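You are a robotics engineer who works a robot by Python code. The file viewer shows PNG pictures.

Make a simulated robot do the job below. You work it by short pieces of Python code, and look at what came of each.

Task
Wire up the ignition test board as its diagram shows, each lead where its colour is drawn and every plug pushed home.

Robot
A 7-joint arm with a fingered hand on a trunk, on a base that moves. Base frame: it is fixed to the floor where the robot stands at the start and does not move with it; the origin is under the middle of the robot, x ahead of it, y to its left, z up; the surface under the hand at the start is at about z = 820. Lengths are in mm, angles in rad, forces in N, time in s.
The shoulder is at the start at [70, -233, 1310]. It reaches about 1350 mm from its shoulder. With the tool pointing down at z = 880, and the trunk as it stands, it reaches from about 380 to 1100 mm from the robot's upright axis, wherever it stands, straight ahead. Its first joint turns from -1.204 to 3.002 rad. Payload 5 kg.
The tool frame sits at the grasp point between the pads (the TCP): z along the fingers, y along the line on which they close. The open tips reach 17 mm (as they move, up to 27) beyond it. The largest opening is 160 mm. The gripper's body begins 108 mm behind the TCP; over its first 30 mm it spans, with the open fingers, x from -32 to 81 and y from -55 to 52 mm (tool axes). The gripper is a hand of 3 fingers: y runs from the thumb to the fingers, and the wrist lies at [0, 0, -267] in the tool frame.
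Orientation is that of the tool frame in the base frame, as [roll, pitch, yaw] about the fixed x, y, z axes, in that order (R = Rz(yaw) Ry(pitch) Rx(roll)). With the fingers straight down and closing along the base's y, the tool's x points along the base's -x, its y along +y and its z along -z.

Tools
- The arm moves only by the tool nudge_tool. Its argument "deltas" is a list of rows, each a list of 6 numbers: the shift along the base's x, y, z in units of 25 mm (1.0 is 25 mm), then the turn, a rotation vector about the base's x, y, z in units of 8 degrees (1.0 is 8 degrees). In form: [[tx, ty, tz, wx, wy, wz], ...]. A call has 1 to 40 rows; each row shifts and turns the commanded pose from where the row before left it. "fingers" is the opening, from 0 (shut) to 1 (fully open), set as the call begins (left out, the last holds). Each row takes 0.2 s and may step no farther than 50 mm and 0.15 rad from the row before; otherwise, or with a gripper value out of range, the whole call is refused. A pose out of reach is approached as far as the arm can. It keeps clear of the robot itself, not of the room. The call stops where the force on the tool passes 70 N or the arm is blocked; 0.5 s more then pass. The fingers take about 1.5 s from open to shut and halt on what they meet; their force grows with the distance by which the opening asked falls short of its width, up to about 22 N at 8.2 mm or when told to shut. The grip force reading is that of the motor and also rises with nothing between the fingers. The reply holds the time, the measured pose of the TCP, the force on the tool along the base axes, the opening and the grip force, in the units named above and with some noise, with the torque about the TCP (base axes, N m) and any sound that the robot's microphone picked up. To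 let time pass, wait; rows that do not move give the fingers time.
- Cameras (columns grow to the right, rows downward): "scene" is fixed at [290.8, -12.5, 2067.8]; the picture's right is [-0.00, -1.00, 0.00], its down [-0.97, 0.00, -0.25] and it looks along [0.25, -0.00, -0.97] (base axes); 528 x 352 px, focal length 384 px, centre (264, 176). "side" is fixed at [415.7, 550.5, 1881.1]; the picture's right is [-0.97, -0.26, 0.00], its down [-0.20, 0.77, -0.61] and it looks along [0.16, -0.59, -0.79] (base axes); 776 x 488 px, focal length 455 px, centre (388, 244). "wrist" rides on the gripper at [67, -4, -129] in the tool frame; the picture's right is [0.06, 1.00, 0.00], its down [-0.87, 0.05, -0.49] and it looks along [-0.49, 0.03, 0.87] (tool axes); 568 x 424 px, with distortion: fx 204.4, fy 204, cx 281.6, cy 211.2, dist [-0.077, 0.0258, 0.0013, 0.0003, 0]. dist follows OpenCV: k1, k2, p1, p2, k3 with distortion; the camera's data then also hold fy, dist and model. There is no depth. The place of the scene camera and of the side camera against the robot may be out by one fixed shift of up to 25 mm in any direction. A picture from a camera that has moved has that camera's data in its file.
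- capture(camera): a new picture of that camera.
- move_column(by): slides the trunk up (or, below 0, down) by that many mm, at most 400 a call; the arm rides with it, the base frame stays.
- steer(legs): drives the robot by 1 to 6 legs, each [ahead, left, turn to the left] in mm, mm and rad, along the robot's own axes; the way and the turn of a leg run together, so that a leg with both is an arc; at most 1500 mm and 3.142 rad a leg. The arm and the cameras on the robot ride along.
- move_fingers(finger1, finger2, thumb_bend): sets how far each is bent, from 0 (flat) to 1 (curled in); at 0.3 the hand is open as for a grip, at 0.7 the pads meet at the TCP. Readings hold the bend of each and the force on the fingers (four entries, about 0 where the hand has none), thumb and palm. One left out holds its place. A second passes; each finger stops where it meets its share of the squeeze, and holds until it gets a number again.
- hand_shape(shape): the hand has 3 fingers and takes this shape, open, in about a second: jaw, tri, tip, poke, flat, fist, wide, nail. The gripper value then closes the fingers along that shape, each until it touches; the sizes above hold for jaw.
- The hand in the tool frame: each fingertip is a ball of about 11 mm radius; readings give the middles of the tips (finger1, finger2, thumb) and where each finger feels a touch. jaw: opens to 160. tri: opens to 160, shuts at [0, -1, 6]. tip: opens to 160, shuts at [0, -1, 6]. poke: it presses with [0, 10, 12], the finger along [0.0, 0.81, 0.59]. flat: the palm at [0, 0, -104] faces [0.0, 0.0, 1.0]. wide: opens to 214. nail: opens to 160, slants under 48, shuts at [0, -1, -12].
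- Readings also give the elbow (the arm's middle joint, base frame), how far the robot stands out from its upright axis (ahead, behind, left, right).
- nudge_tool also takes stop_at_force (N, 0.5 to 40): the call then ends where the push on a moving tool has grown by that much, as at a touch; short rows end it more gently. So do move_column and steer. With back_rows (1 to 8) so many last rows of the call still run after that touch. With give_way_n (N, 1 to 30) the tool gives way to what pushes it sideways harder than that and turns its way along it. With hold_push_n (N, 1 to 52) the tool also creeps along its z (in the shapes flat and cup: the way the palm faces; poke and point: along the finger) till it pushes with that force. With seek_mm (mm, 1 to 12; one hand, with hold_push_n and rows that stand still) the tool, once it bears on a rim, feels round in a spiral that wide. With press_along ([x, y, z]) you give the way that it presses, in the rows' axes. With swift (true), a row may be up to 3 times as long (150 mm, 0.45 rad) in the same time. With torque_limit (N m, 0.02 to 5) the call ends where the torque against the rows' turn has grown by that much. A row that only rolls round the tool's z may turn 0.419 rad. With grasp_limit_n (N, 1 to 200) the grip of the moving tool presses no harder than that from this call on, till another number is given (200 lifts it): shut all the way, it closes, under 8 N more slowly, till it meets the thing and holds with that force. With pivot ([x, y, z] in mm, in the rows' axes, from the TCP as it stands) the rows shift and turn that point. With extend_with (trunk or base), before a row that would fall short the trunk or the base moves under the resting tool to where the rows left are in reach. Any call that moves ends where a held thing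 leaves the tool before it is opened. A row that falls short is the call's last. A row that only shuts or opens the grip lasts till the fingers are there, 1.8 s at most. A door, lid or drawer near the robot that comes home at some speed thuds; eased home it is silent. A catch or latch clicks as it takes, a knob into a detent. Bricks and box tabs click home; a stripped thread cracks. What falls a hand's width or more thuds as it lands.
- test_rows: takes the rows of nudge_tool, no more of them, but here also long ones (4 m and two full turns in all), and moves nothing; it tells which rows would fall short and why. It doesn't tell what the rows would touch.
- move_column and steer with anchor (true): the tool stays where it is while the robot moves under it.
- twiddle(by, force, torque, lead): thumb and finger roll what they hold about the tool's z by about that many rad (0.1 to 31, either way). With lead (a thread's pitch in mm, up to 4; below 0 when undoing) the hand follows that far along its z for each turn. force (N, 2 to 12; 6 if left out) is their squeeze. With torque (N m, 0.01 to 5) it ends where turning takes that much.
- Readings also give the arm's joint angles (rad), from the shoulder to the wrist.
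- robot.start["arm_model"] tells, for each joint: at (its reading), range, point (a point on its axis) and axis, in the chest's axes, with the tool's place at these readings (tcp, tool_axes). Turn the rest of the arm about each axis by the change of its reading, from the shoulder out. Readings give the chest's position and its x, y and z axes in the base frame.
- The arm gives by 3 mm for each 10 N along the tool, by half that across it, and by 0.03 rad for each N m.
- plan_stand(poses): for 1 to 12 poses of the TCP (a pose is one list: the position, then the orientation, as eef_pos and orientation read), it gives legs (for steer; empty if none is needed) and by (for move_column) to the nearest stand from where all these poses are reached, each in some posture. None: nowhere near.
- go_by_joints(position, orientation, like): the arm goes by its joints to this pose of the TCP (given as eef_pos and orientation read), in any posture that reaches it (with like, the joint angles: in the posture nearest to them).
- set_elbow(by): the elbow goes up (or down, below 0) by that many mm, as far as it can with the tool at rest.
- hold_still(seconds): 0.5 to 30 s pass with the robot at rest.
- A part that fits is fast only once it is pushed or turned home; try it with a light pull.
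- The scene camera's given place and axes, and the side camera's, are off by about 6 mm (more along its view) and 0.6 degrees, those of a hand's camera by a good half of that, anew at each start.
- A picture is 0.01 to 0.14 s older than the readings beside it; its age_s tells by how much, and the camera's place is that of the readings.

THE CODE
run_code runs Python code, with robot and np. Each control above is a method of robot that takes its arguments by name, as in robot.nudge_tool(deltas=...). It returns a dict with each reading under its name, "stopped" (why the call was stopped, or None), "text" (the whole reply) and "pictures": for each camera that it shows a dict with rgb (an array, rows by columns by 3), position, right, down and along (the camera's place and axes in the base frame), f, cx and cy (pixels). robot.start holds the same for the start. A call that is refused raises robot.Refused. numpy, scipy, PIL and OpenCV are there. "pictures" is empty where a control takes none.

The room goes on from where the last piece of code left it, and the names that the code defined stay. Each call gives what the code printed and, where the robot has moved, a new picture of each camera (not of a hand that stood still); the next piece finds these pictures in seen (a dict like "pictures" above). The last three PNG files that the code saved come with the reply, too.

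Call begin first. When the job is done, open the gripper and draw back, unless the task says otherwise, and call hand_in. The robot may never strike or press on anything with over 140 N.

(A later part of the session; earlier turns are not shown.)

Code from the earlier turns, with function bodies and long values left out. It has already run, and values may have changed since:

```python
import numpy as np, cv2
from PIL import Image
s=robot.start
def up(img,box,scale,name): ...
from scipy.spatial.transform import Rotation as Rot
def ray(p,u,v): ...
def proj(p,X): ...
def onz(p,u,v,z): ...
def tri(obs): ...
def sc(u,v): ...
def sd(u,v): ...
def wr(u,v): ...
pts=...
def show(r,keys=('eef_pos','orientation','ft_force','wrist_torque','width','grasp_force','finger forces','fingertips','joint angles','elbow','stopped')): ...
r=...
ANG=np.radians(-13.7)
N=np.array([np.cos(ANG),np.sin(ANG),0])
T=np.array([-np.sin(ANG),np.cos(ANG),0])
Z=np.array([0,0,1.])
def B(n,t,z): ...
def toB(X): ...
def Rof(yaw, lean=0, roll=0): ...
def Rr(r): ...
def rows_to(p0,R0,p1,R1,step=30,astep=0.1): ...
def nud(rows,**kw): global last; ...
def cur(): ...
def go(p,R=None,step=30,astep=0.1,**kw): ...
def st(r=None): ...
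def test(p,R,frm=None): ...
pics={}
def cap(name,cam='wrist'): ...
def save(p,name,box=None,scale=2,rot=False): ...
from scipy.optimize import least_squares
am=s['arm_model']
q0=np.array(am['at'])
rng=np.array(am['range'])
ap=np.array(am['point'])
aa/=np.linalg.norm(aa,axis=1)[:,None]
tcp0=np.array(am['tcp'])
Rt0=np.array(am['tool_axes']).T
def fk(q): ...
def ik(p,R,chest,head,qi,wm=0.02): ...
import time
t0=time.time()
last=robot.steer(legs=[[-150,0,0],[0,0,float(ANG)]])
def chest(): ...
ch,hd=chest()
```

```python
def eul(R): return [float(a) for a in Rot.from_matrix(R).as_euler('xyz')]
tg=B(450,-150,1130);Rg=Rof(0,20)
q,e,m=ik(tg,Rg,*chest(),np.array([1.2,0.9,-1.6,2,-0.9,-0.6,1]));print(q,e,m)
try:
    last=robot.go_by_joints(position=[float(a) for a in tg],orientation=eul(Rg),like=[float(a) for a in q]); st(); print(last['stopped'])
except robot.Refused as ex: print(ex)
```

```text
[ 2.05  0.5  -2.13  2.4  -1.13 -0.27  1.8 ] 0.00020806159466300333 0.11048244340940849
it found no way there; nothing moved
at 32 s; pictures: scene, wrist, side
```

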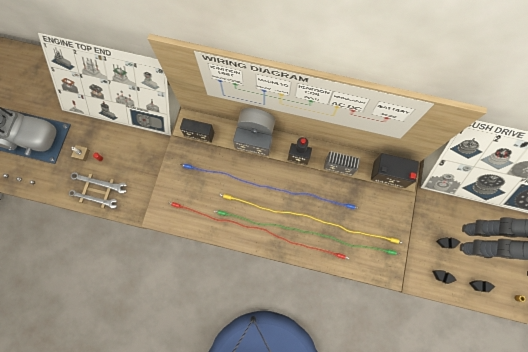

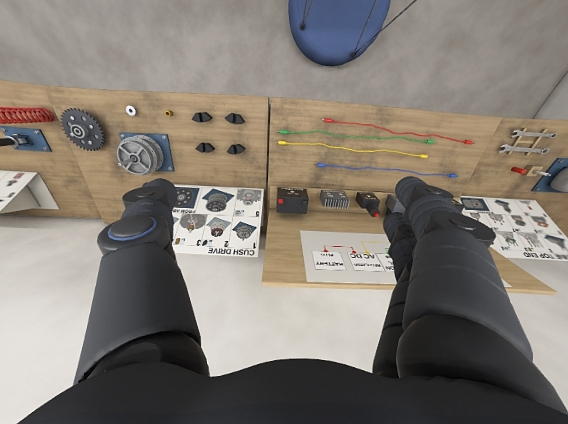

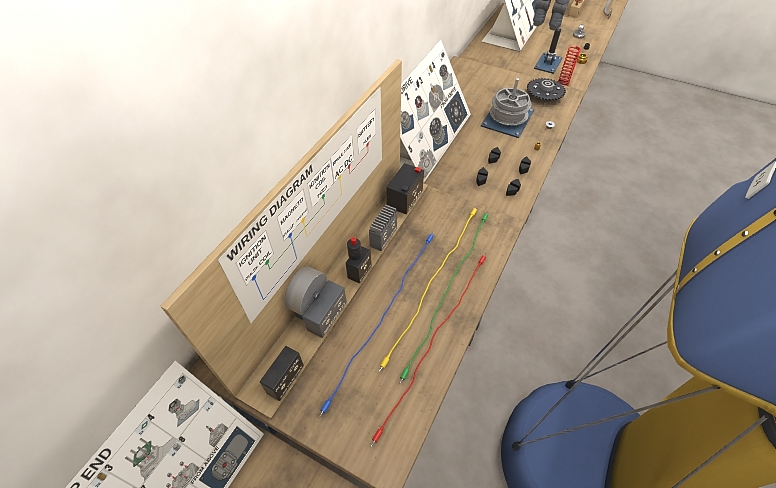

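```python
def world(q):
    ch,hd=chest();Rc=np.array(last['chest axes']).T
    p,R,js=fk(q);return Rc@p+ch,Rc@R,[Rc@j+ch for j in js]
qc=np.array(last['joint angles']);print(world(qc)[0],last['eef_pos'])
way=[qc,np.array([0.0,2.0,0.1,1.9,-0.8,0.2,1.0]),np.array([0.2,1.3,-0.35,1.9,-0.6,-0.3,0.6]),np.array([0.4,0.9,-0.7,1.9,-0.5,-0.7,0.3])]
for a,b in zip(way[:-1],way[1:]):
    for f in np.linspace(0,1,4):
        p,R,js=world(a+(b-a)*f);print(toB(p),'zdir',toB(R[:,2]),'xdir',toB(R[:,0]),'elb',toB(js[3]),'wr',toB(js[5]))
```

```text
[ 329.6  -404.21 1487.03] [331.3, -410.2, 1481.6]
[ 415.95 -314.65 1487.03] zdir [ 0. -0. -1.] xdir [-1.    0.01 -0.  ] elb [  44.93 -568.16 1923.21] wr [ 414.77 -314.39 1753.84]
[ 500.94 -412.66 1492.64] zdir [ 0.26  0.12 -0.96] xdir [-0.96  0.12 -0.25] elb [   9.11 -653.39 1864.61] wr [ 431.75 -445.12 1748.28]
[ 567.7  -529.76 1476.97] zdir [ 0.48  0.15 -0.86] xdir [-0.86  0.27 -0.43] elb [ -20.45 -724.8  1788.38] wr [ 438.38 -570.96 1706.69]
[ 613.44 -652.09 1428.31] zdir [ 0.65  0.1  -0.75] xdir [-0.71  0.43 -0.56] elb [ -40.71 -779.58 1698.01] wr [ 439.93 -679.05 1629.2 ]
[ 613.44 -652.09 1428.31] zdir [ 0.65  0.1  -0.75] xdir [-0.71  0.43 -0.56] elb [ -40.71 -779.58 1698.01] wr [ 439.93 -679.05 1629.2 ]
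[ 623.48 -686.13 1307.53] zdir [ 0.71  0.13 -0.7 ] xdir [-0.66  0.48 -0.58] elb [ -47.98 -821.63 1570.58] wr [ 434.9  -719.64 1493.3 ]
[ 637.77 -663.04 1176.62] zdir [ 0.74  0.15 -0.66] xdir [-0.62  0.52 -0.58] elb [ -37.95 -831.35 1437.5 ] wr [ 440.84 -703.06 1352.13]
[ 655.09 -581.59 1054.34] zdir [ 0.75  0.18 -0.64] xdir [-0.62  0.54 -0.57] elb [ -11.12 -808.21 1308.46] wr [ 455.34 -630.85 1224.24]
[ 655.09 -581.59 1054.34] zdir [ 0.75  0.18 -0.64] xdir [-0.62  0.54 -0.57] elb [ -11.12 -808.21 1308.46] wr [ 455.34 -630.85 1224.24]
[ 667.32 -513.43  993.09] zdir [ 0.75  0.18 -0.64] xdir [-0.63  0.52 -0.58] elb [  16.84 -780.37 1241.69] wr [ 468.3  -561.8  1164.09]
[ 677.69 -426.71  945.  ] zdir [ 0.74  0.19 -0.65] xdir [-0.65  0.47 -0.6 ] elb [  51.97 -742.65 1182.66] wr [ 481.05 -476.67 1118.28]
[ 683.47 -325.86  912.44] zdir [ 0.72  0.2  -0.66] xdir [-0.67  0.4  -0.62] elb [  92.54 -695.9  1133.11] wr [ 490.17 -379.33 1088.41]
at 32 s; pictures: none, as the robot has not moved
```

```python
way=[qc,np.array([0.0,2.1,0.15,2.25,-1.0,0.5,1.2]),np.array([0.25,1.7,-0.3,2.25,-1.0,0.2,1.2]),np.array([0.5,1.35,-0.7,2.25,-1.0,-0.1,1.2]),np.array([0.9,1.0,-1.25,2.25,-1.0,-0.3,1.2])]
for a,b in zip(way[:-1],way[1:]):
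    for f in np.linspace(0,1,3):
        p,R,js=world(a+(b-a)*f);print(toB(p),'zdir',toB(R[:,2]),'xdir',toB(R[:,0]),'elb',toB(js[3]),'wr',toB(js[5]))
```

```text
[ 415.95 -314.65 1487.03] zdir [ 0. -0. -1.] xdir [-1.    0.01 -0.  ] elb [  44.93 -568.16 1923.21] wr [ 414.77 -314.39 1753.84]
[ 419.17 -417.94 1429.27] zdir [ 0.11  0.11 -0.99] xdir [-0.98  0.16 -0.09] elb [  -4.85 -671.27 1849.63] wr [ 391.08 -446.9  1693.02]
[ 409.11 -475.05 1340.58] zdir [ 0.18  0.21 -0.96] xdir [-0.95  0.28 -0.12] elb [ -40.82 -752.43 1749.28] wr [ 361.25 -532.37 1596.74]
[ 409.11 -475.05 1340.58] zdir [ 0.18  0.21 -0.96] xdir [-0.95  0.28 -0.12] elb [ -40.82 -752.43 1749.28] wr [ 361.25 -532.37 1596.74]
[ 408.77 -507.08 1256.32] zdir [ 0.24  0.29 -0.93] xdir [-0.91  0.41 -0.1 ] elb [ -63.32 -802.69 1643.04] wr [ 344.88 -585.48 1503.23]
[ 409.76 -490.29 1160.67] zdir [ 0.26  0.37 -0.89] xdir [-0.87  0.49 -0.05] elb [ -58.66 -828.68 1529.17] wr [ 339.8  -588.85 1398.54]
[ 409.76 -490.29 1160.67] zdir [ 0.26  0.37 -0.89] xdir [-0.87  0.49 -0.05] elb [ -58.66 -828.68 1529.17] wr [ 339.8  -588.85 1398.54]
[ 419.79 -440.55 1085.74] zdir [ 0.28  0.42 -0.87] xdir [-0.86  0.51 -0.03] elb [ -31.52 -830.64 1432.26] wr [ 345.86 -552.17 1316.54]
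[ 429.24 -361.12 1023.19] zdir [ 0.27  0.46 -0.85] xdir [-0.87  0.49 -0.01] elb [  17.46 -813.36 1345.98] wr [ 357.19 -483.97 1248.82]
[ 429.24 -361.12 1023.19] zdir [ 0.27  0.46 -0.85] xdir [-0.87  0.49 -0.01] elb [  17.46 -813.36 1345.98] wr [ 357.19 -483.97 1248.82]
[ 425.51 -251.03  983.07] zdir [ 0.21  0.51 -0.83] xdir [-0.92  0.38  0.01] elb [  96.31 -777.3  1286.95] wr [ 370.29 -387.91 1205.34]
[ 409.67 -146.45  958.14] zdir [ 0.14  0.52 -0.84] xdir [-0.97  0.23 -0.02] elb [ 191.08 -724.92 1263.  ] wr [ 372.56 -284.36 1183.52]
at 32 s; pictures: none, as the robot has not moved
```

```python
last=robot.move_column(by=50)
way=[np.array([0.0,2.1,0.15,2.25,-1.0,0.5,1.2]),np.array([0.25,1.7,-0.3,2.25,-1.0,0.2,1.2]),np.array([0.6,1.35,-0.75,2.25,-1.0,-0.1,1.2]),np.array([1.15,1.0,-1.4,2.25,-1.0,-0.3,1.2])]
for q in way:
    p,R,js=world(q);print('aim',toB(p))
    if p[2]<1020: print('low');break
    try:
        last=robot.go_by_joints(position=[float(a) for a in p],orientation=eul(R),like=[float(a) for a in q]); st(); print(last['stopped'])
    except robot.Refused as ex: print(ex);break
```

```text
aim [ 410.93 -474.46 1388.37]
B [ 410.28 -474.63 1388.5 ] F [ 1.26 -0.1  -0.9 ] w 159.6 g 0.0 ff [0.0, 0.1, 0.0, 0.0, 0.0, 0.1] q [-0.003, 2.096, 0.169, 2.26, -1.007, 0.499, 1.211] elb [ -36.9  -750.08 1797.3 ]
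None
aim [ 409.81 -490.63 1208.7 ]
B [ 409.35 -488.96 1207.8 ] F [-0.19  0.36  0.5 ] w 159.6 g 0.0 ff [0.1, 0.0, 0.0, 0.0, 0.0, 0.1] q [0.246, 1.707, -0.281, 2.265, -1.005, 0.204, 1.222] elb [ -59.12 -829.09 1575.9 ]
None
aim [ 451.8  -359.31 1094.18]
B [ 451.56 -358.97 1095.1 ] F [ 0.41 -0.    0.  ] w 159.6 g 0.0 ff [0.1, 0.0, 0.0, 0.0, 0.0, 0.1] q [0.576, 1.342, -0.712, 2.265, -1.018, -0.11, 1.213] elb [  27.61 -808.26 1395.6 ]
None
aim [ 464.09 -158.34 1056.27]
B [ 463.73 -158.07 1056.5 ] F [-0.1  -1.26  0.  ] w 159.6 g 0.0 ff [0.1, 0.1, 0.1, 0.0, 0.0, 0.0] q [1.114, 0.995, -1.354, 2.26, -1.025, -0.316, 1.203] elb [ 230.94 -719.37 1364.1 ]
None
at 43 s; pictures: scene, wrist, side
```

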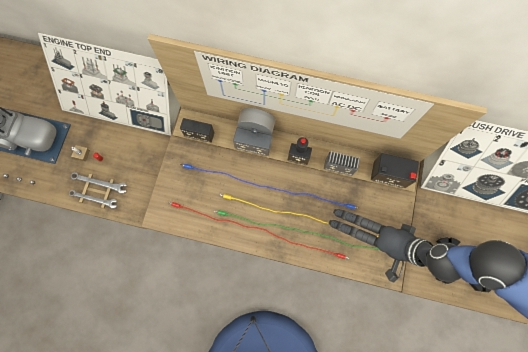

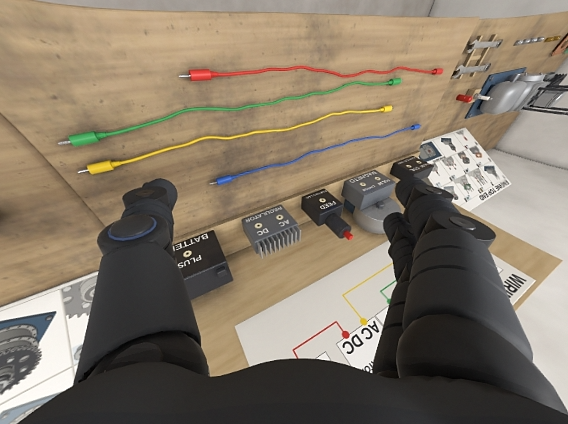

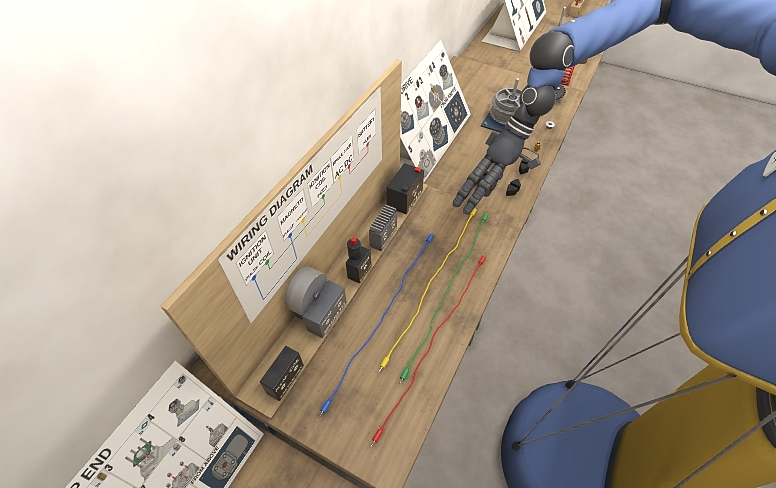

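```python
go(B(600,-200,950),Rof(0,30));st()
go(B(610,-200,885),Rof(0,30));st()
p=cap('d1');save(p,'a.png',rot=True)
go(B(610,-100,885),Rof(0,30));st()
p=cap('d2');save(p,'b.png',rot=True)
go(B(610,30,885),Rof(0,30));st()
p=cap('d3');save(p,'c.png',rot=True)
```

```text
B [ 599.46 -198.88  949.7 ] F [-0.56 -0.65 -0.1 ] w 159.6 g 0.1 ff [0.0, 0.0, 0.0, 0.1, 0.0, 0.0] q [1.145, 0.737, -1.534, 1.991, -1.203, -0.871, 1.063] elb [ 324.6  -618.42 1324.9 ]
B [ 610.85 -200.43  883.7 ] F [-0.34  0.12  1.  ] w 159.6 g 0.1 ff [0.0, 0.0, 0.1, 0.1, 0.0, 0.0] q [1.073, 0.728, -1.571, 1.894, -1.004, -0.906, 0.881] elb [ 314.66 -616.93 1296.2 ]
B [609.07 -98.97 885.1 ] F [-0.41  0.83  0.7 ] w 159.6 g 0.1 ff [0.0, 0.0, 0.1, 0.1, 0.1, 0.0] q [1.075, 0.548, -1.562, 1.84, -1.155, -0.958, 1.065] elb [ 362.23 -532.97 1270.1 ]
B [610.75  26.71 887.2 ] F [0.9  0.53 0.3 ] w 159.6 g 0.2 ff [0.0, 0.0, 0.0, 0.0, 0.0, 0.0] q [1.082, 0.314, -1.559, 1.71, -1.299, -0.993, 1.237] elb [ 407.3  -407.94 1250.4 ]
at 49 s; pictures: scene, wrist, side, a.png, b.png, c.png
```

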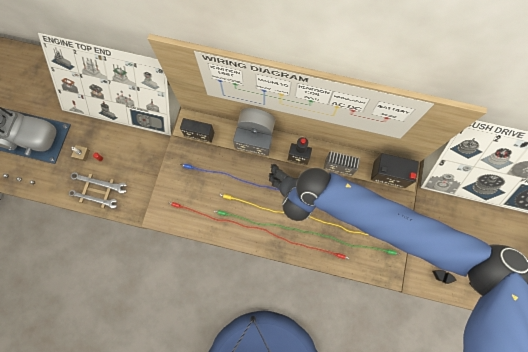

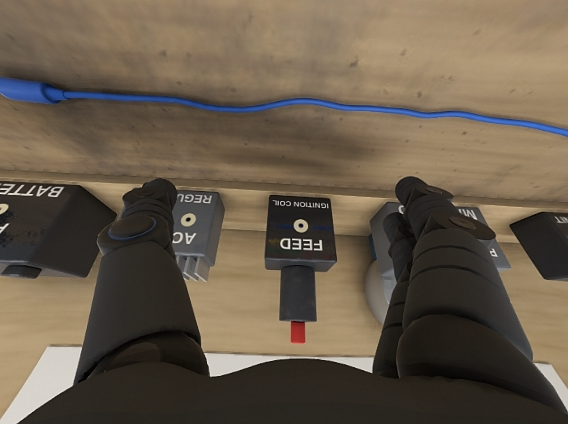

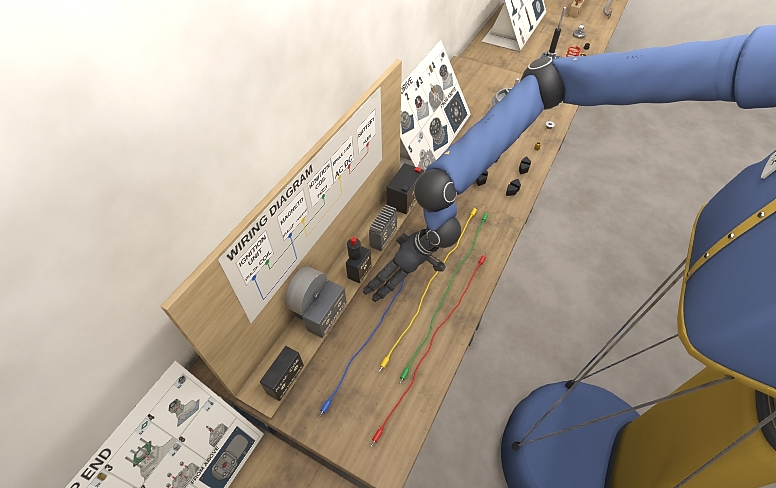

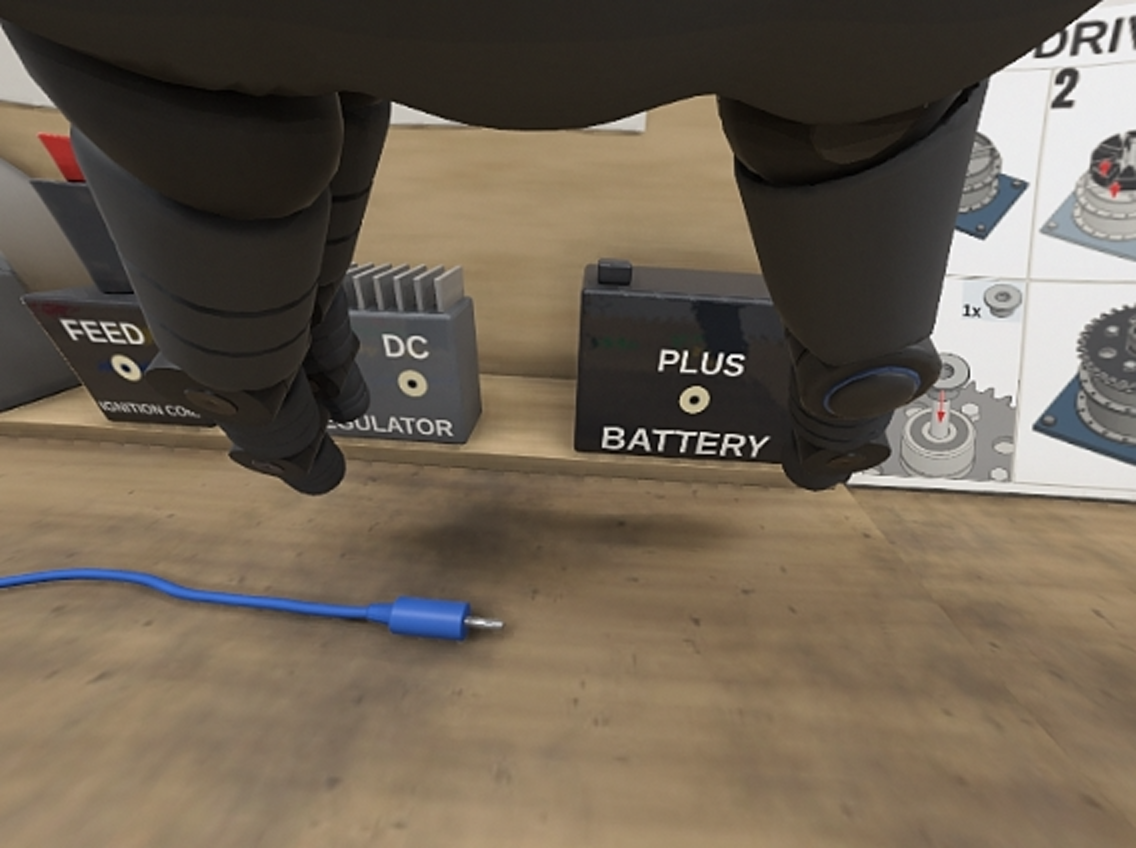

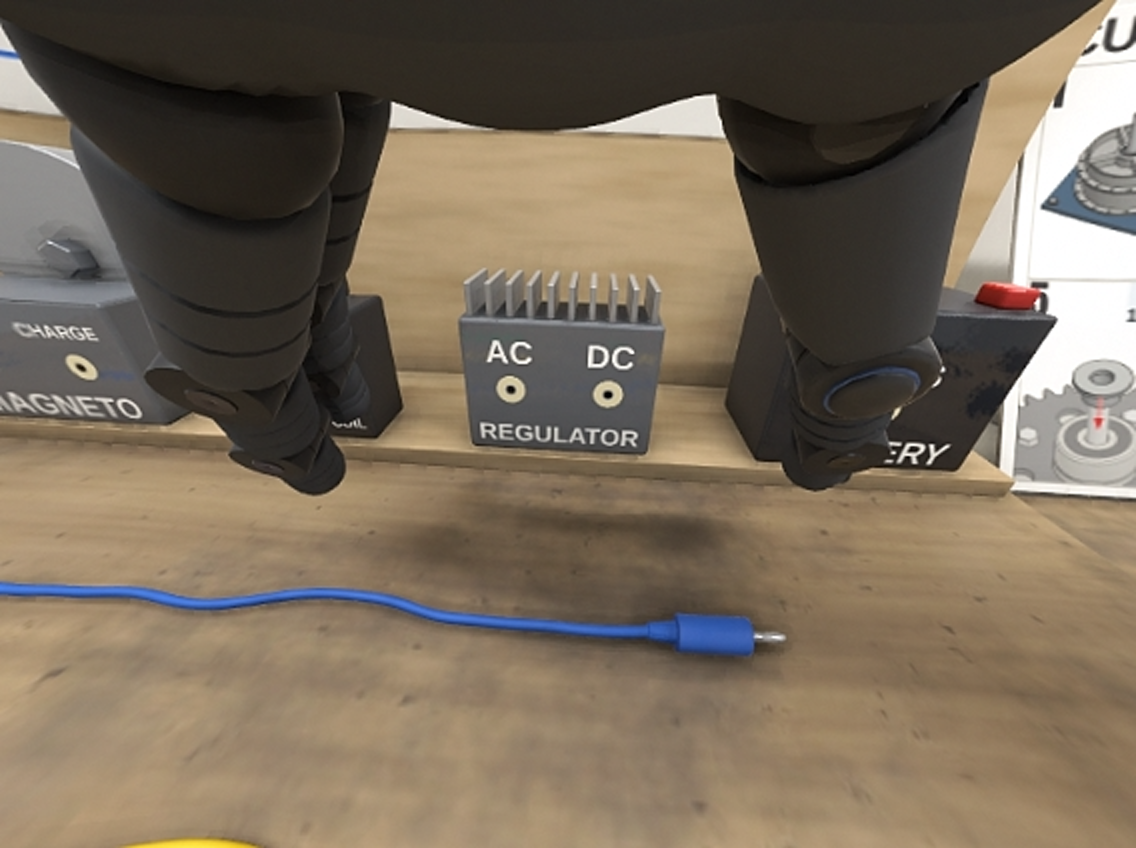

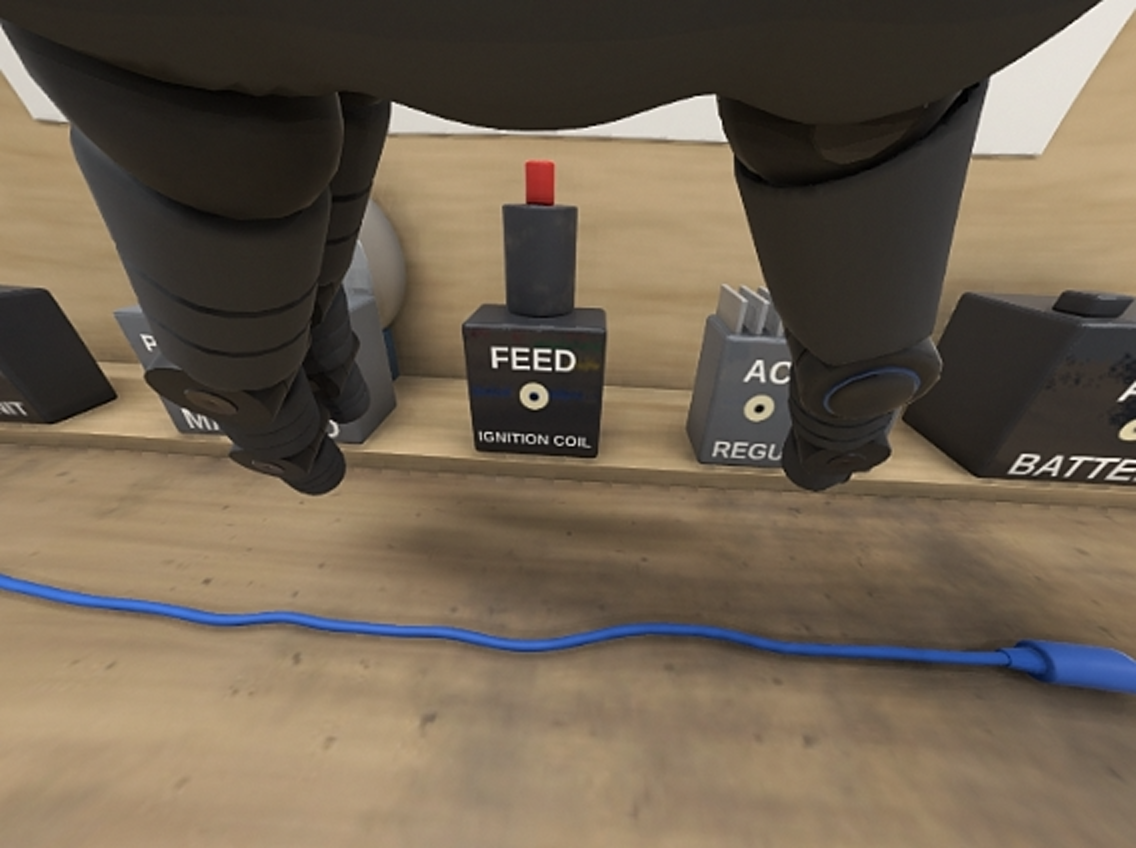

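```python
print(test(B(610,400,885),Rof(0,30)))
go(B(610,195,885),Rof(0,30));st()
p=cap('d4');save(p,'a.png',rot=True)
go(B(610,290,885),Rof(0,30));st()
p=cap('d5');save(p,'b.png',rot=True)
go(B(610,390,885),Rof(0,30));st()
p=cap('d6');save(p,'c.png',rot=True)
```

```text
every row is in reach
fingertips at the last pose, as now bent (base frame): [[700.0, 336.0, 871.0], [725.0, 330.0, 886.0], [669.0, 156.0, 880.0]]
B [609.18 196.98 882.6 ] F [ 0.02 -0.51  0.4 ] w 159.6 g 0.0 ff [0.1, 0.1, 0.1, 0.1, 0.0, 0.0] q [1.121, 0.0, -1.62, 1.438, -1.33, -0.962, 1.333] elb [ 431.27 -233.91 1258.7 ]
B [609.26 289.53 886.6 ] F [-0.21  0.87 -0.7 ] w 159.6 g 0.1 ff [0.0, 0.0, 0.1, 0.1, 0.0, 0.0] q [1.115, -0.161, -1.607, 1.253, -1.306, -0.956, 1.288] elb [ 416.91 -143.75 1260.8 ]
B [609.29 389.9  884.8 ] F [ 0.05 -0.19  0.3 ] w 159.6 g 0.1 ff [0.0, 0.1, 0.0, 0.0, 0.0, 0.0] q [1.115, -0.353, -1.623, 0.99, -1.208, -0.92, 1.182] elb [ 389.25  -42.11 1279.3 ]
at 54 s; pictures: scene, wrist, side, a.png, b.png, c.png
```

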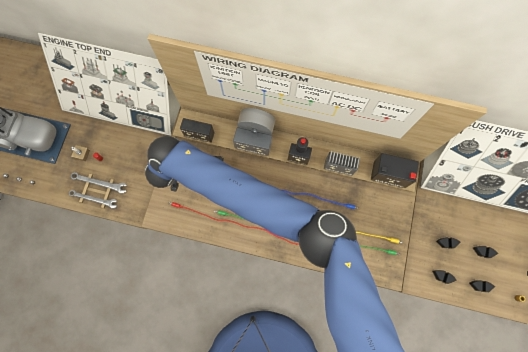

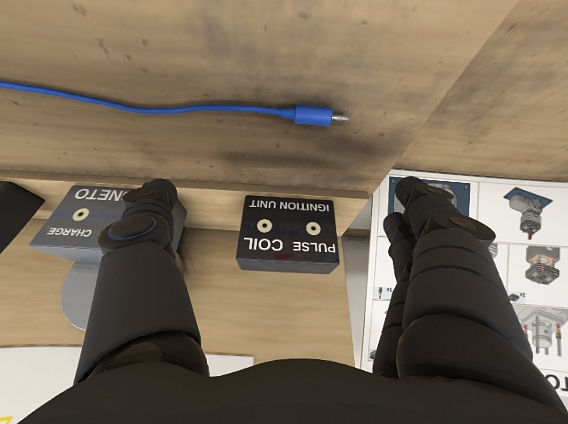

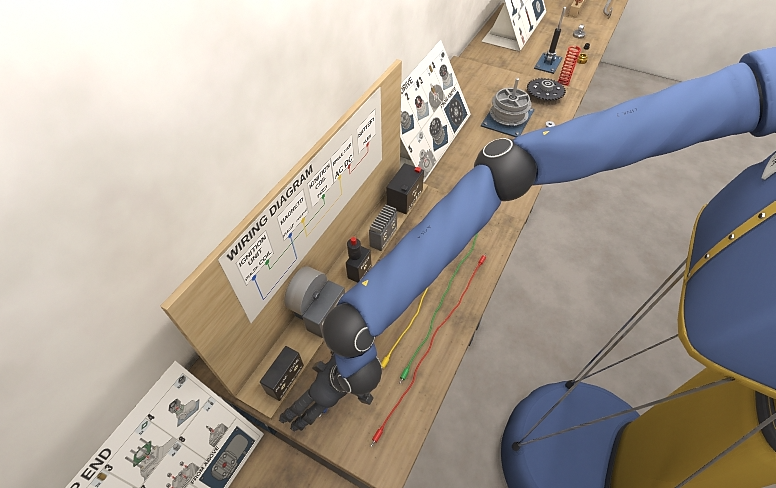

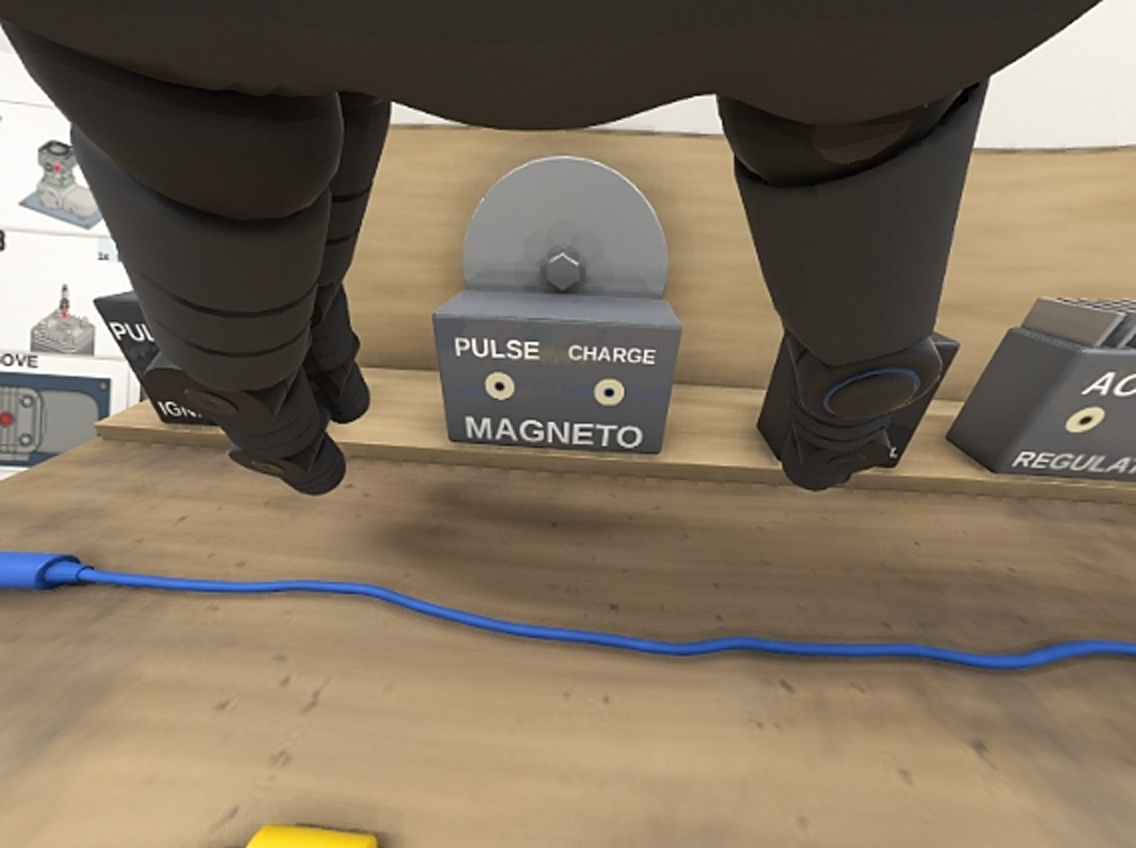

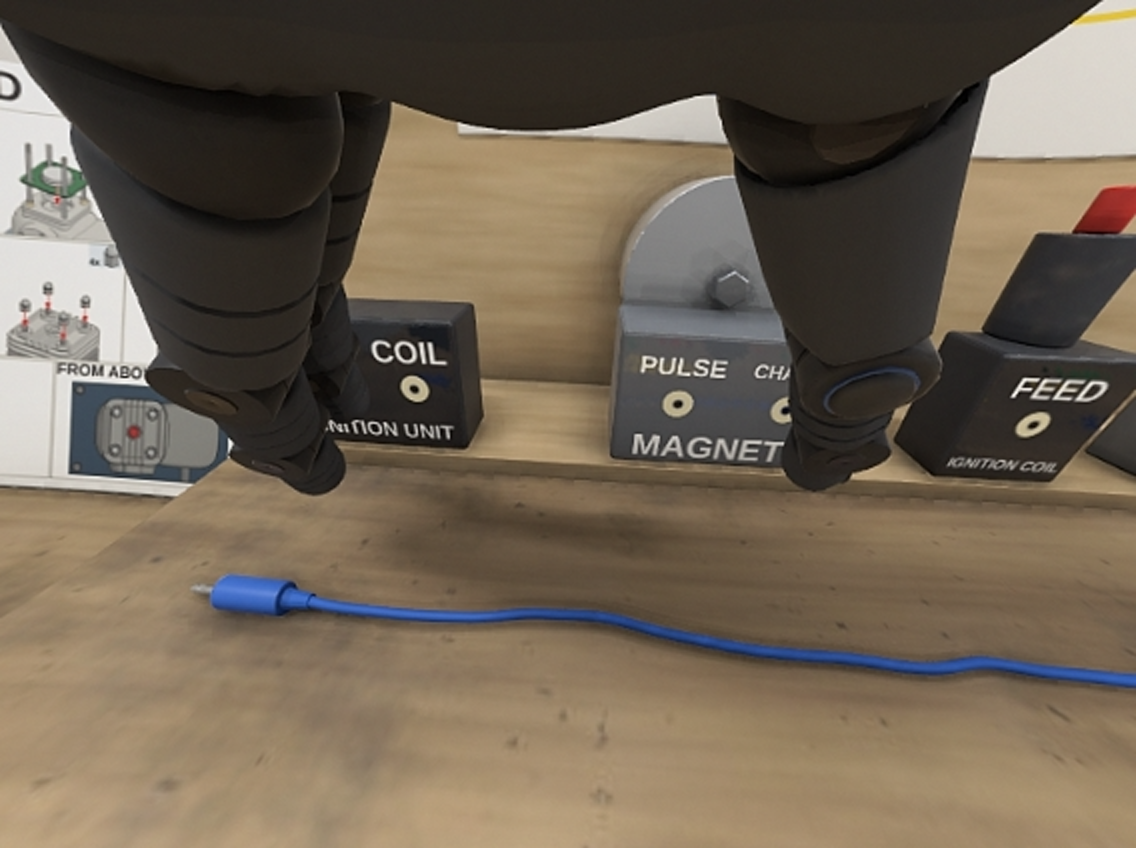

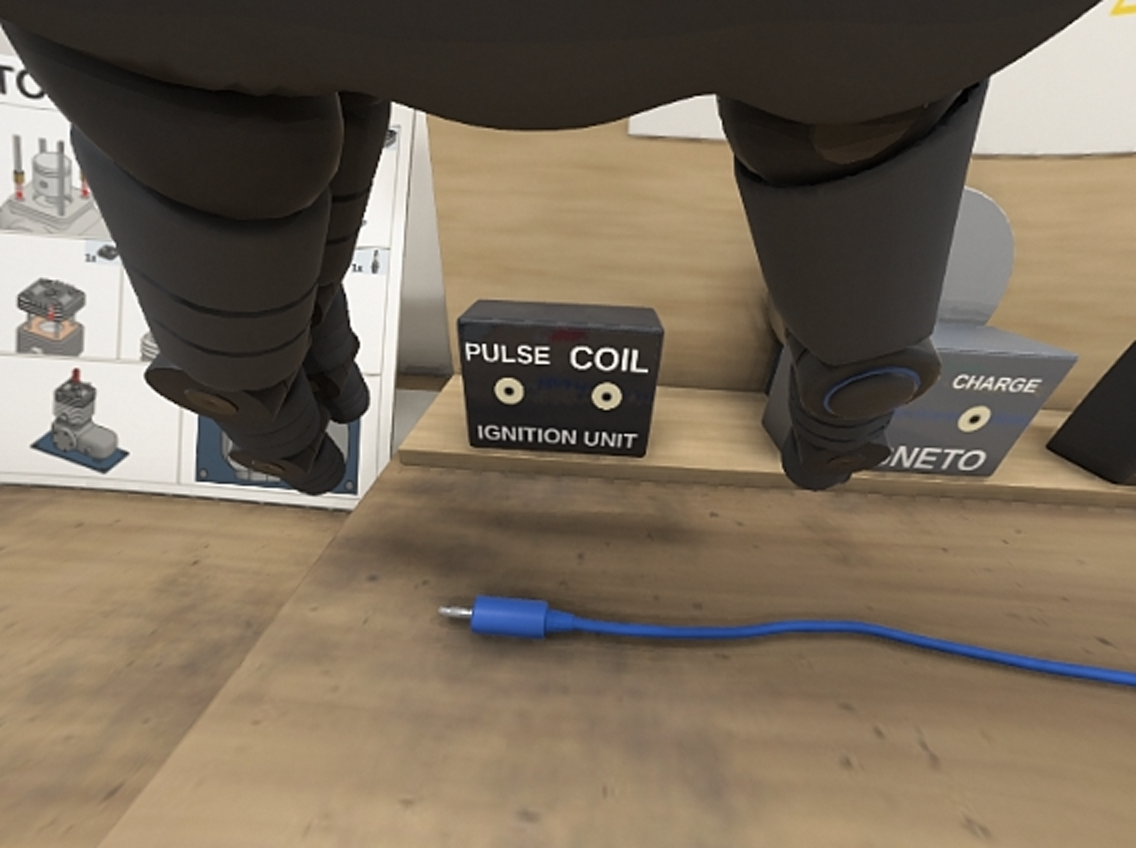

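```python
def rp(name,u,v,sc=2): # coords in rotated, scaled full image
    return (pics[name],567-((u+.5)/sc-.5),423-((v+.5)/sc-.5))
def ring(p,u,v,r=11):
    im=p['rgb'].astype(float);u0,v0=int(round(u)),int(round(v))
    w=im[v0-r:v0+r+1,u0-r:u0+r+1]
    W=cv2.resize(w,None,fx=8,fy=8,interpolation=cv2.INTER_CUBIC)
    g=W[...,0]
    c=W.shape[0]//2
    hi=np.percentile(g[c-50:c+50,c-50:c+50],85);lo=np.percentile(g,15)
    m=(g>(hi+lo)/2).astype(np.uint8)
    cs,_=cv2.findContours(m,cv2.RETR_EXTERNAL,cv2.CHAIN_APPROX_NONE)
    cs=[k for k in cs if cv2.pointPolygonTest(k,(c,c),False)>=0]
    if not cs: return None
    (x,y),(a,b),an=cv2.fitEllipse(cs[0])
    return u0-r+(x+.5)/8-.5,v0-r+(y+.5)/8-.5,a/8,b/8
obs={'PLUS':[('d1',694,400)],'DC':[('d1',412,383),('d2',607,394)],'AC':[('d2',510,389),('d3',759,408),('d4',1085,419)],
'FEED':[('d1',126,367),('d3',533,396),('d5',1032,425)],'CHARGE':[('d2',81,367),('d4',609,392),('d6',974,418)],'MPULSE':[('d4',499,386),('d5',677,403)],
'COIL':[('d5',414,388),('d6',605,396)],'IPULSE':[('d6',508,390)]}
SO={}
for k,l in obs.items():
    o=[]
    for nme,u,v in l:
        p,uu,vv=rp(nme,u,v);e=ring(p,uu,vv);o.append((p,e[0],e[1]))
    SO[k]=o
    if len(o)>1:
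        X,res=tri(o);print(k,toB(X),res,e[2:])
for nm,l in {'bRtip':[('d1',503,625),('d2',786,638)],'bRfront':[('d1',467,622),('d2',754,636)],'bRrear':[('d1',392,616),('d2',678,633)],'bRboot':[('d1',367,613),('d2',648,630),('d3',1003,657)],
 'bLtip':[('d5',192,589),('d6',439,611)],'bLfront':[('d5',212,591),('d6',473,614)],'bLrear':[('d5',283,597),('d6',546,620)],'bLboot':[('d4',88,574),('d5',313,602),('d6',574,623)]}.items():
    X,res=tri([rp(*a) for a in l]);print(nm,toB(X),res)
go(B(500,250,1000),Rof(0,40));go(B(480,50,1130),Rof(0,50));st()
p=cap('dia');save(p,'a.png',rot=True,scale=2.5)
```

```text
DC [ 675.45 -113.69  870.32] [0.1, 0.1] (13.003904342651367, 14.688647270202637)
AC [672.49 -64.22 871.25] [0.7, 0.9, 1.3] (9.926931381225586, 20.56753921508789)
FEED [673.7   49.49 871.24] [0.5, 0.6, 1.1] (9.843639373779297, 18.505970001220703)
CHARGE [674.1  182.49 870.77] [1.3, 0.8, 0.8] (10.30899429321289, 17.43606185913086)
MPULSE [674.93 238.13 870.15] [0.2, 0.2] (12.640018463134766, 15.227173805236816)
COIL [674.17 375.51 871.36] [0.1, 0.1] (13.191802978515625, 14.697341918945312)
bRtip [ 572.36 -179.34  827.17] [0.0, 0.0]
bRfront [ 571.33 -166.83  829.05] [0.1, 0.1]
bRrear [ 571.11 -139.64  829.07] [0.1, 0.1]
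bRboot [ 571.97 -129.55  828.33] [0.4, 0.5, 0.2]
bLtip [576.22 435.23 827.99] [0.3, 0.3]
bLfront [572.47 421.03 833.63] [0.3, 0.3]
bLrear [574.78 395.62 830.3 ] [0.1, 0.1]
bLboot [577.04 385.8  825.85] [0.3, 0.5, 0.3]
B [ 482.36   48.42 1129.5 ] F [-0.27 -0.17 -0.8 ] w 159.6 g 0.1 ff [0.0, 0.0, 0.0, 0.1, 0.1, 0.0] q [2.032, -0.286, -2.281, 2.276, -1.382, -0.679, 2.63] elb [ 412.59  -82.53 1719.1 ]
at 59 s; pictures: scene, wrist, side, a.png
```

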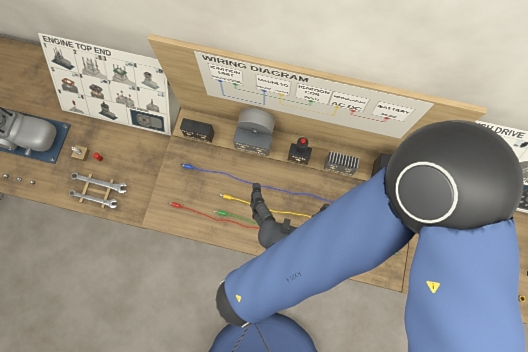

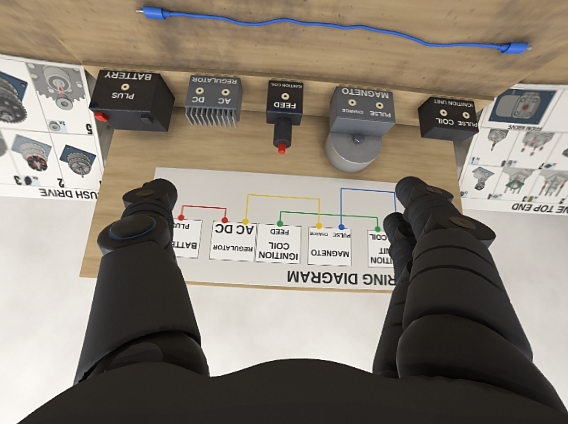

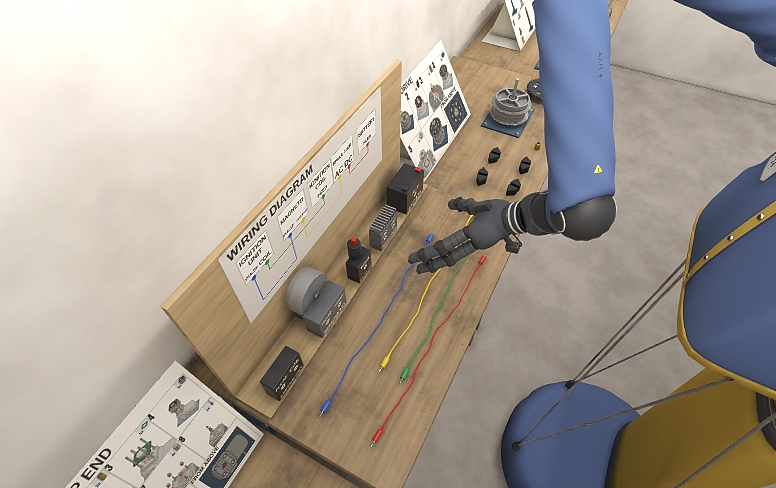

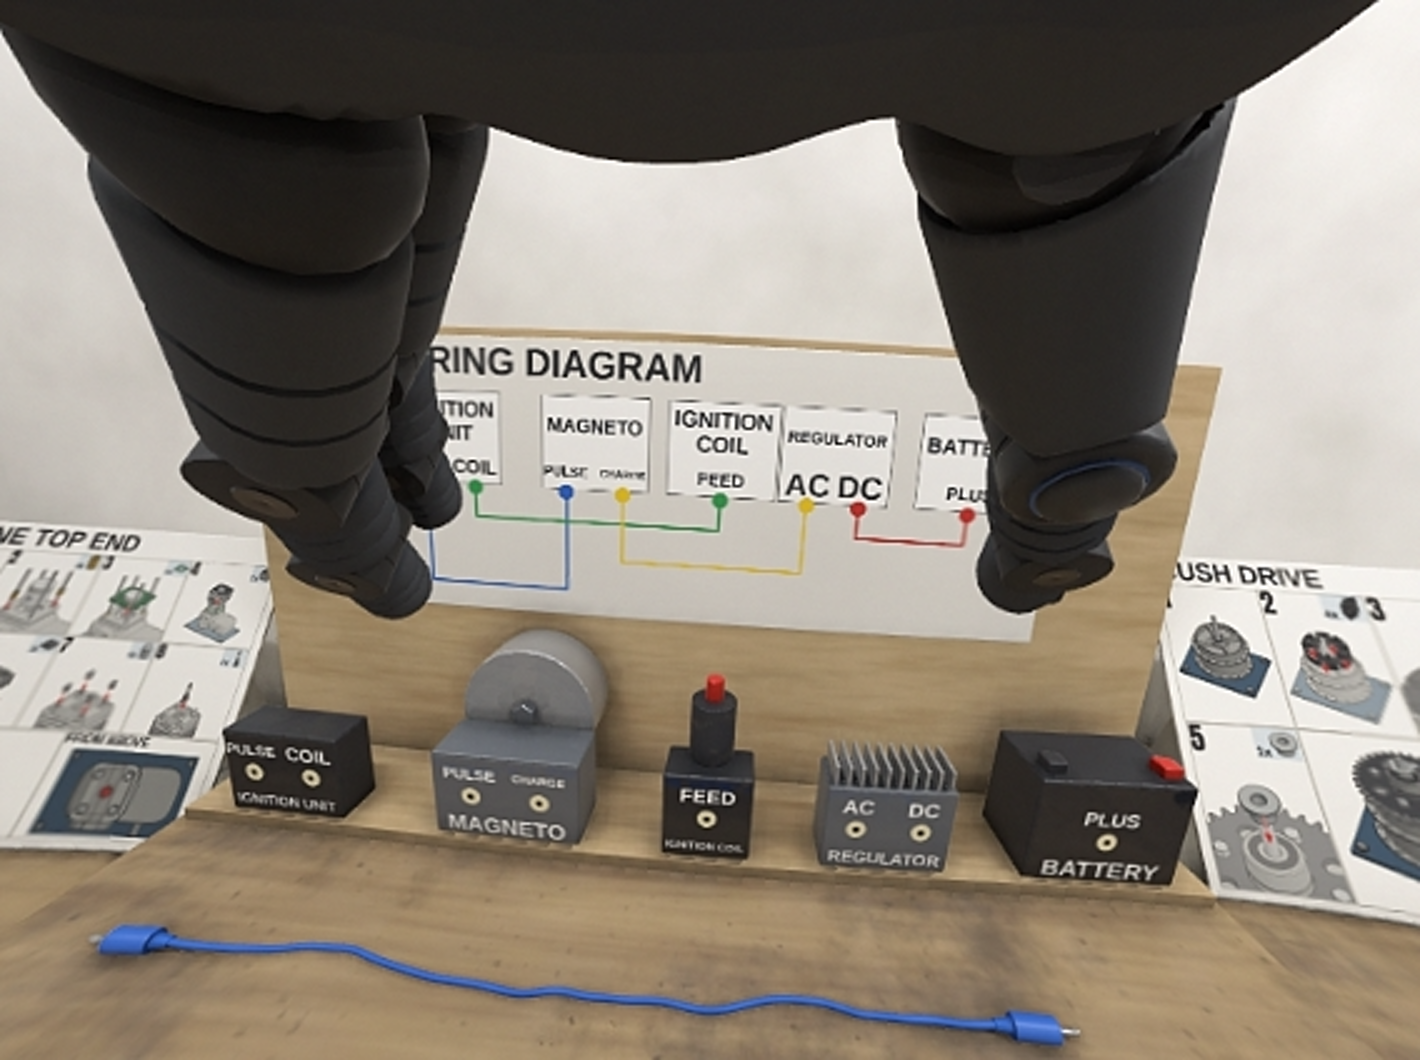

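```python
t0=time.time()
poses=[('bL',(574,408,835),90),('rL',(435,410,835),90),('bR',(571,-153,835),-90),('gR',(455,-310,835),-90),('rR',(402,-150,835),-90),('s1',(655,425,880),0),('s4',(655,50,880),0),('s8',(655,-262,880),0)]
for (bn,bt,dz) in[(-150,100,200),(-150,250,200),(-150,150,100),(-50,200,200),(-150,300,50)]:
  print('stand',bn,bt,dz)
  ch=B(bn,bt,1308.6+dz)
  for nm,p,yaw in poses:
      q,e,m=ik(B(*p),Rof(yaw,0),ch,ANG,np.array([1.3,0.5,-1.8,1.7,-1.0,-0.3,0.9-np.radians(yaw)]))
      print(nm,q,round(e,3),round(m,2))
print(time.time()-t0)
```

```text
stand -150 100 200
bL [ 1.3  -0.24 -1.91  0.98 -1.19 -0.07 -0.32] 0.0 0.16
rL [ 1.32 -0.2  -1.97  1.35 -1.18 -0.17 -0.  ] 0.0 0.2
bR [ 1.29  0.71 -1.83  1.61 -1.13 -0.23  2.45] 0.0 0.33
gR [ 1.16  1.05 -1.73  1.82 -1.11 -0.31  2.28] 0.0 0.36
rR [ 1.21  0.85 -1.85  1.98 -1.14 -0.43  2.65] 0.0 0.32
s1 [ 1.34 -0.36 -1.94  0.66 -1.22  0.09  1.08] 0.001 0.04
s4 [ 1.45  0.32 -1.99  1.4  -1.1  -0.03  1.09] 0.0 0.36
s8 [ 1.41  0.75 -1.92  1.42 -1.11 -0.05  0.69] 0.0 0.36
stand -150 250 200
bL [ 1.36  0.03 -1.97  1.31 -1.12 -0.1  -0.26] 0.0 0.34
rL [ 1.37  0.05 -2.03  1.63 -1.12 -0.23  0.01] 0.0 0.35
bR [ 1.25  0.89 -1.77  1.56 -1.11 -0.19  2.21] 0.0 0.35
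gR [ 1.07  1.2  -1.62  1.68 -1.08 -0.22  1.99] 0.0 0.39
rR [ 1.11  1.1  -1.71  1.93 -1.11 -0.38  2.33] 0.0 0.36
s1 [ 1.42 -0.05 -1.98  1.11 -1.15  0.04  1.2 ] 0.0 0.32
s4 [ 1.44  0.54 -1.96  1.46 -1.1  -0.06  0.92] 0.0 0.36
s8 [ 1.38  0.88 -1.87  1.3  -1.11  0.    0.44] 0.0 0.35
stand -150 150 100
bL [ 1.52 -0.14 -2.    1.28 -1.15  0.07 -0.13] 0.0 0.26
rL [ 1.54 -0.13 -2.01  1.6  -1.13 -0.04  0.16] 0.0 0.27
bR [ 1.49  0.8  -1.94  1.74 -1.16 -0.12  2.49] 0.0 0.3
gR [ 1.41  1.16 -1.85  1.91 -1.18 -0.2   2.29] 0.0 0.29
rR [ 1.45  0.96 -1.96  2.12 -1.18 -0.3   2.68] 0.0 0.29
s1 [ 1.56 -0.21 -2.02  1.03 -1.17  0.22  1.29] 0.0 0.19
s4 [ 1.63  0.41 -2.05  1.55 -1.11  0.07  1.14] 0.0 0.36
s8 [ 1.6   0.83 -2.01  1.51 -1.15  0.05  0.69] 0.0 0.31
stand -50 200 200
bL [ 1.36 -0.03 -2.    1.48 -1.13 -0.17 -0.06] 0.0 0.34
rL [ 1.35 -0.07 -2.05  1.73 -1.14 -0.29  0.22] 0.0 0.32
bR [ 1.21  0.95 -1.78  1.82 -1.12 -0.32  2.38] 0.0 0.35
gR [ 0.92  1.29 -1.53  1.92 -1.06 -0.35  2.11] 0.0 0.4
rR [ 1.03  1.12 -1.72  2.13 -1.12 -0.53  2.48] 0.0 0.35
s1 [ 1.43 -0.08 -1.99  1.32 -1.14 -0.03  1.41] 0.0 0.32
s4 [ 1.45  0.56 -1.99  1.71 -1.1  -0.17  1.14] 0.0 0.37
s8 [ 1.36  1.   -1.85  1.62 -1.11 -0.13  0.61] 0.0 0.35
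stand -150 300 50
bL [ 1.65  0.12 -2.05  1.59 -1.1   0.07 -0.1 ] 0.0 0.37
rL [ 1.66  0.12 -2.06  1.9  -1.08 -0.06  0.17] 0.0 0.38
bR [ 1.59  1.   -1.96  1.7  -1.19 -0.04  2.26] 0.0 0.27
gR [ 1.47  1.33 -1.81  1.78 -1.24 -0.09  2.01] 0.0 0.23
rR [ 1.52  1.24 -1.91  2.08 -1.23 -0.2   2.38] 0.0 0.23
s1 [ 1.69  0.05 -2.06  1.38 -1.12  0.21  1.35] 0.0 0.35
s4 [ 1.71  0.63 -2.08  1.62 -1.14  0.1   0.98] 0.0 0.32
s8 [ 1.68  0.96 -2.05  1.39 -1.2   0.14  0.44] 0.0 0.26
2.640678882598877
at 59 s; pictures: none, as the robot has not moved
```

```python
go(B(520,0,1020),Rof(0,25));st()
last=robot.steer(legs=[[0,280,0]]);st();print(last['robot x, y, heading'])
go(B(600,330,930),Rof(0,10));st();p=cap('c1');save(p,'a.png',rot=True)
go(B(590,330,930),Rof(35,10));st();p=cap('c2');save(p,'b.png',rot=True)
go(B(575,408,900),Rof(90,0));st();p=cap('c3');save(p,'c.png',rot=True)
```

```text
B [ 519.96    1.39 1021.5 ] F [-0.41  0.83 -0.6 ] w 159.6 g 0.1 ff [0.1, 0.1, 0.0, 0.1, 0.0, 0.1] q [1.824, 0.11, -2.238, 2.082, -1.037, -0.492, 1.901] elb [ 475.78 -302.94 1622.8 ]
B [ 518.76  283.32 1020.4 ] F [0.2  0.46 0.8 ] w 159.6 g 0.1 ff [0.0, 0.1, 0.0, 0.1, 0.1, 0.0] q [1.824, 0.113, -2.239, 2.084, -1.033, -0.494, 1.899] elb [ 475.97  -23.34 1624.7 ]
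[-80.0, 270.2, -0.241]
B [602.2  330.73 930.1 ] F [-0.29 -0.07  0.6 ] w 159.6 g 0.1 ff [0.0, 0.1, 0.1, 0.0, 0.0, 0.1] q [1.635, 0.103, -2.171, 1.649, -0.967, -0.164, 1.529] elb [ 488.16  -15.94 1528.1 ]
B [589.21 327.88 930.4 ] F [-1.   -0.14  0.2 ] w 159.6 g 0.0 ff [0.0, 0.0, 0.1, 0.0, 0.0, 0.1] q [1.639, 0.159, -2.194, 1.693, -0.846, -0.147, 0.894] elb [ 488.16  -50.11 1533.8 ]
STOPPED: stopped in row 10: the force on the tool passed its limit at 80 N (the readings are from after the stop); the commanded pose is now the measured one
B [578.02 375.48 903.1 ] F [-0.28 -6.04 -2.5 ] w 159.4 g 0.1 ff [0.1, 0.1, 0.0, 0.1, 5.3, 0.0] q [1.649, -0.021, -2.238, 1.56, -0.93, 0.012, 0.356] elb [ 489.01   50.25 1528.3 ]
at 70 s; hardest force stop 80 N; pictures: scene, wrist, side, a.png, b.png, c.png
```

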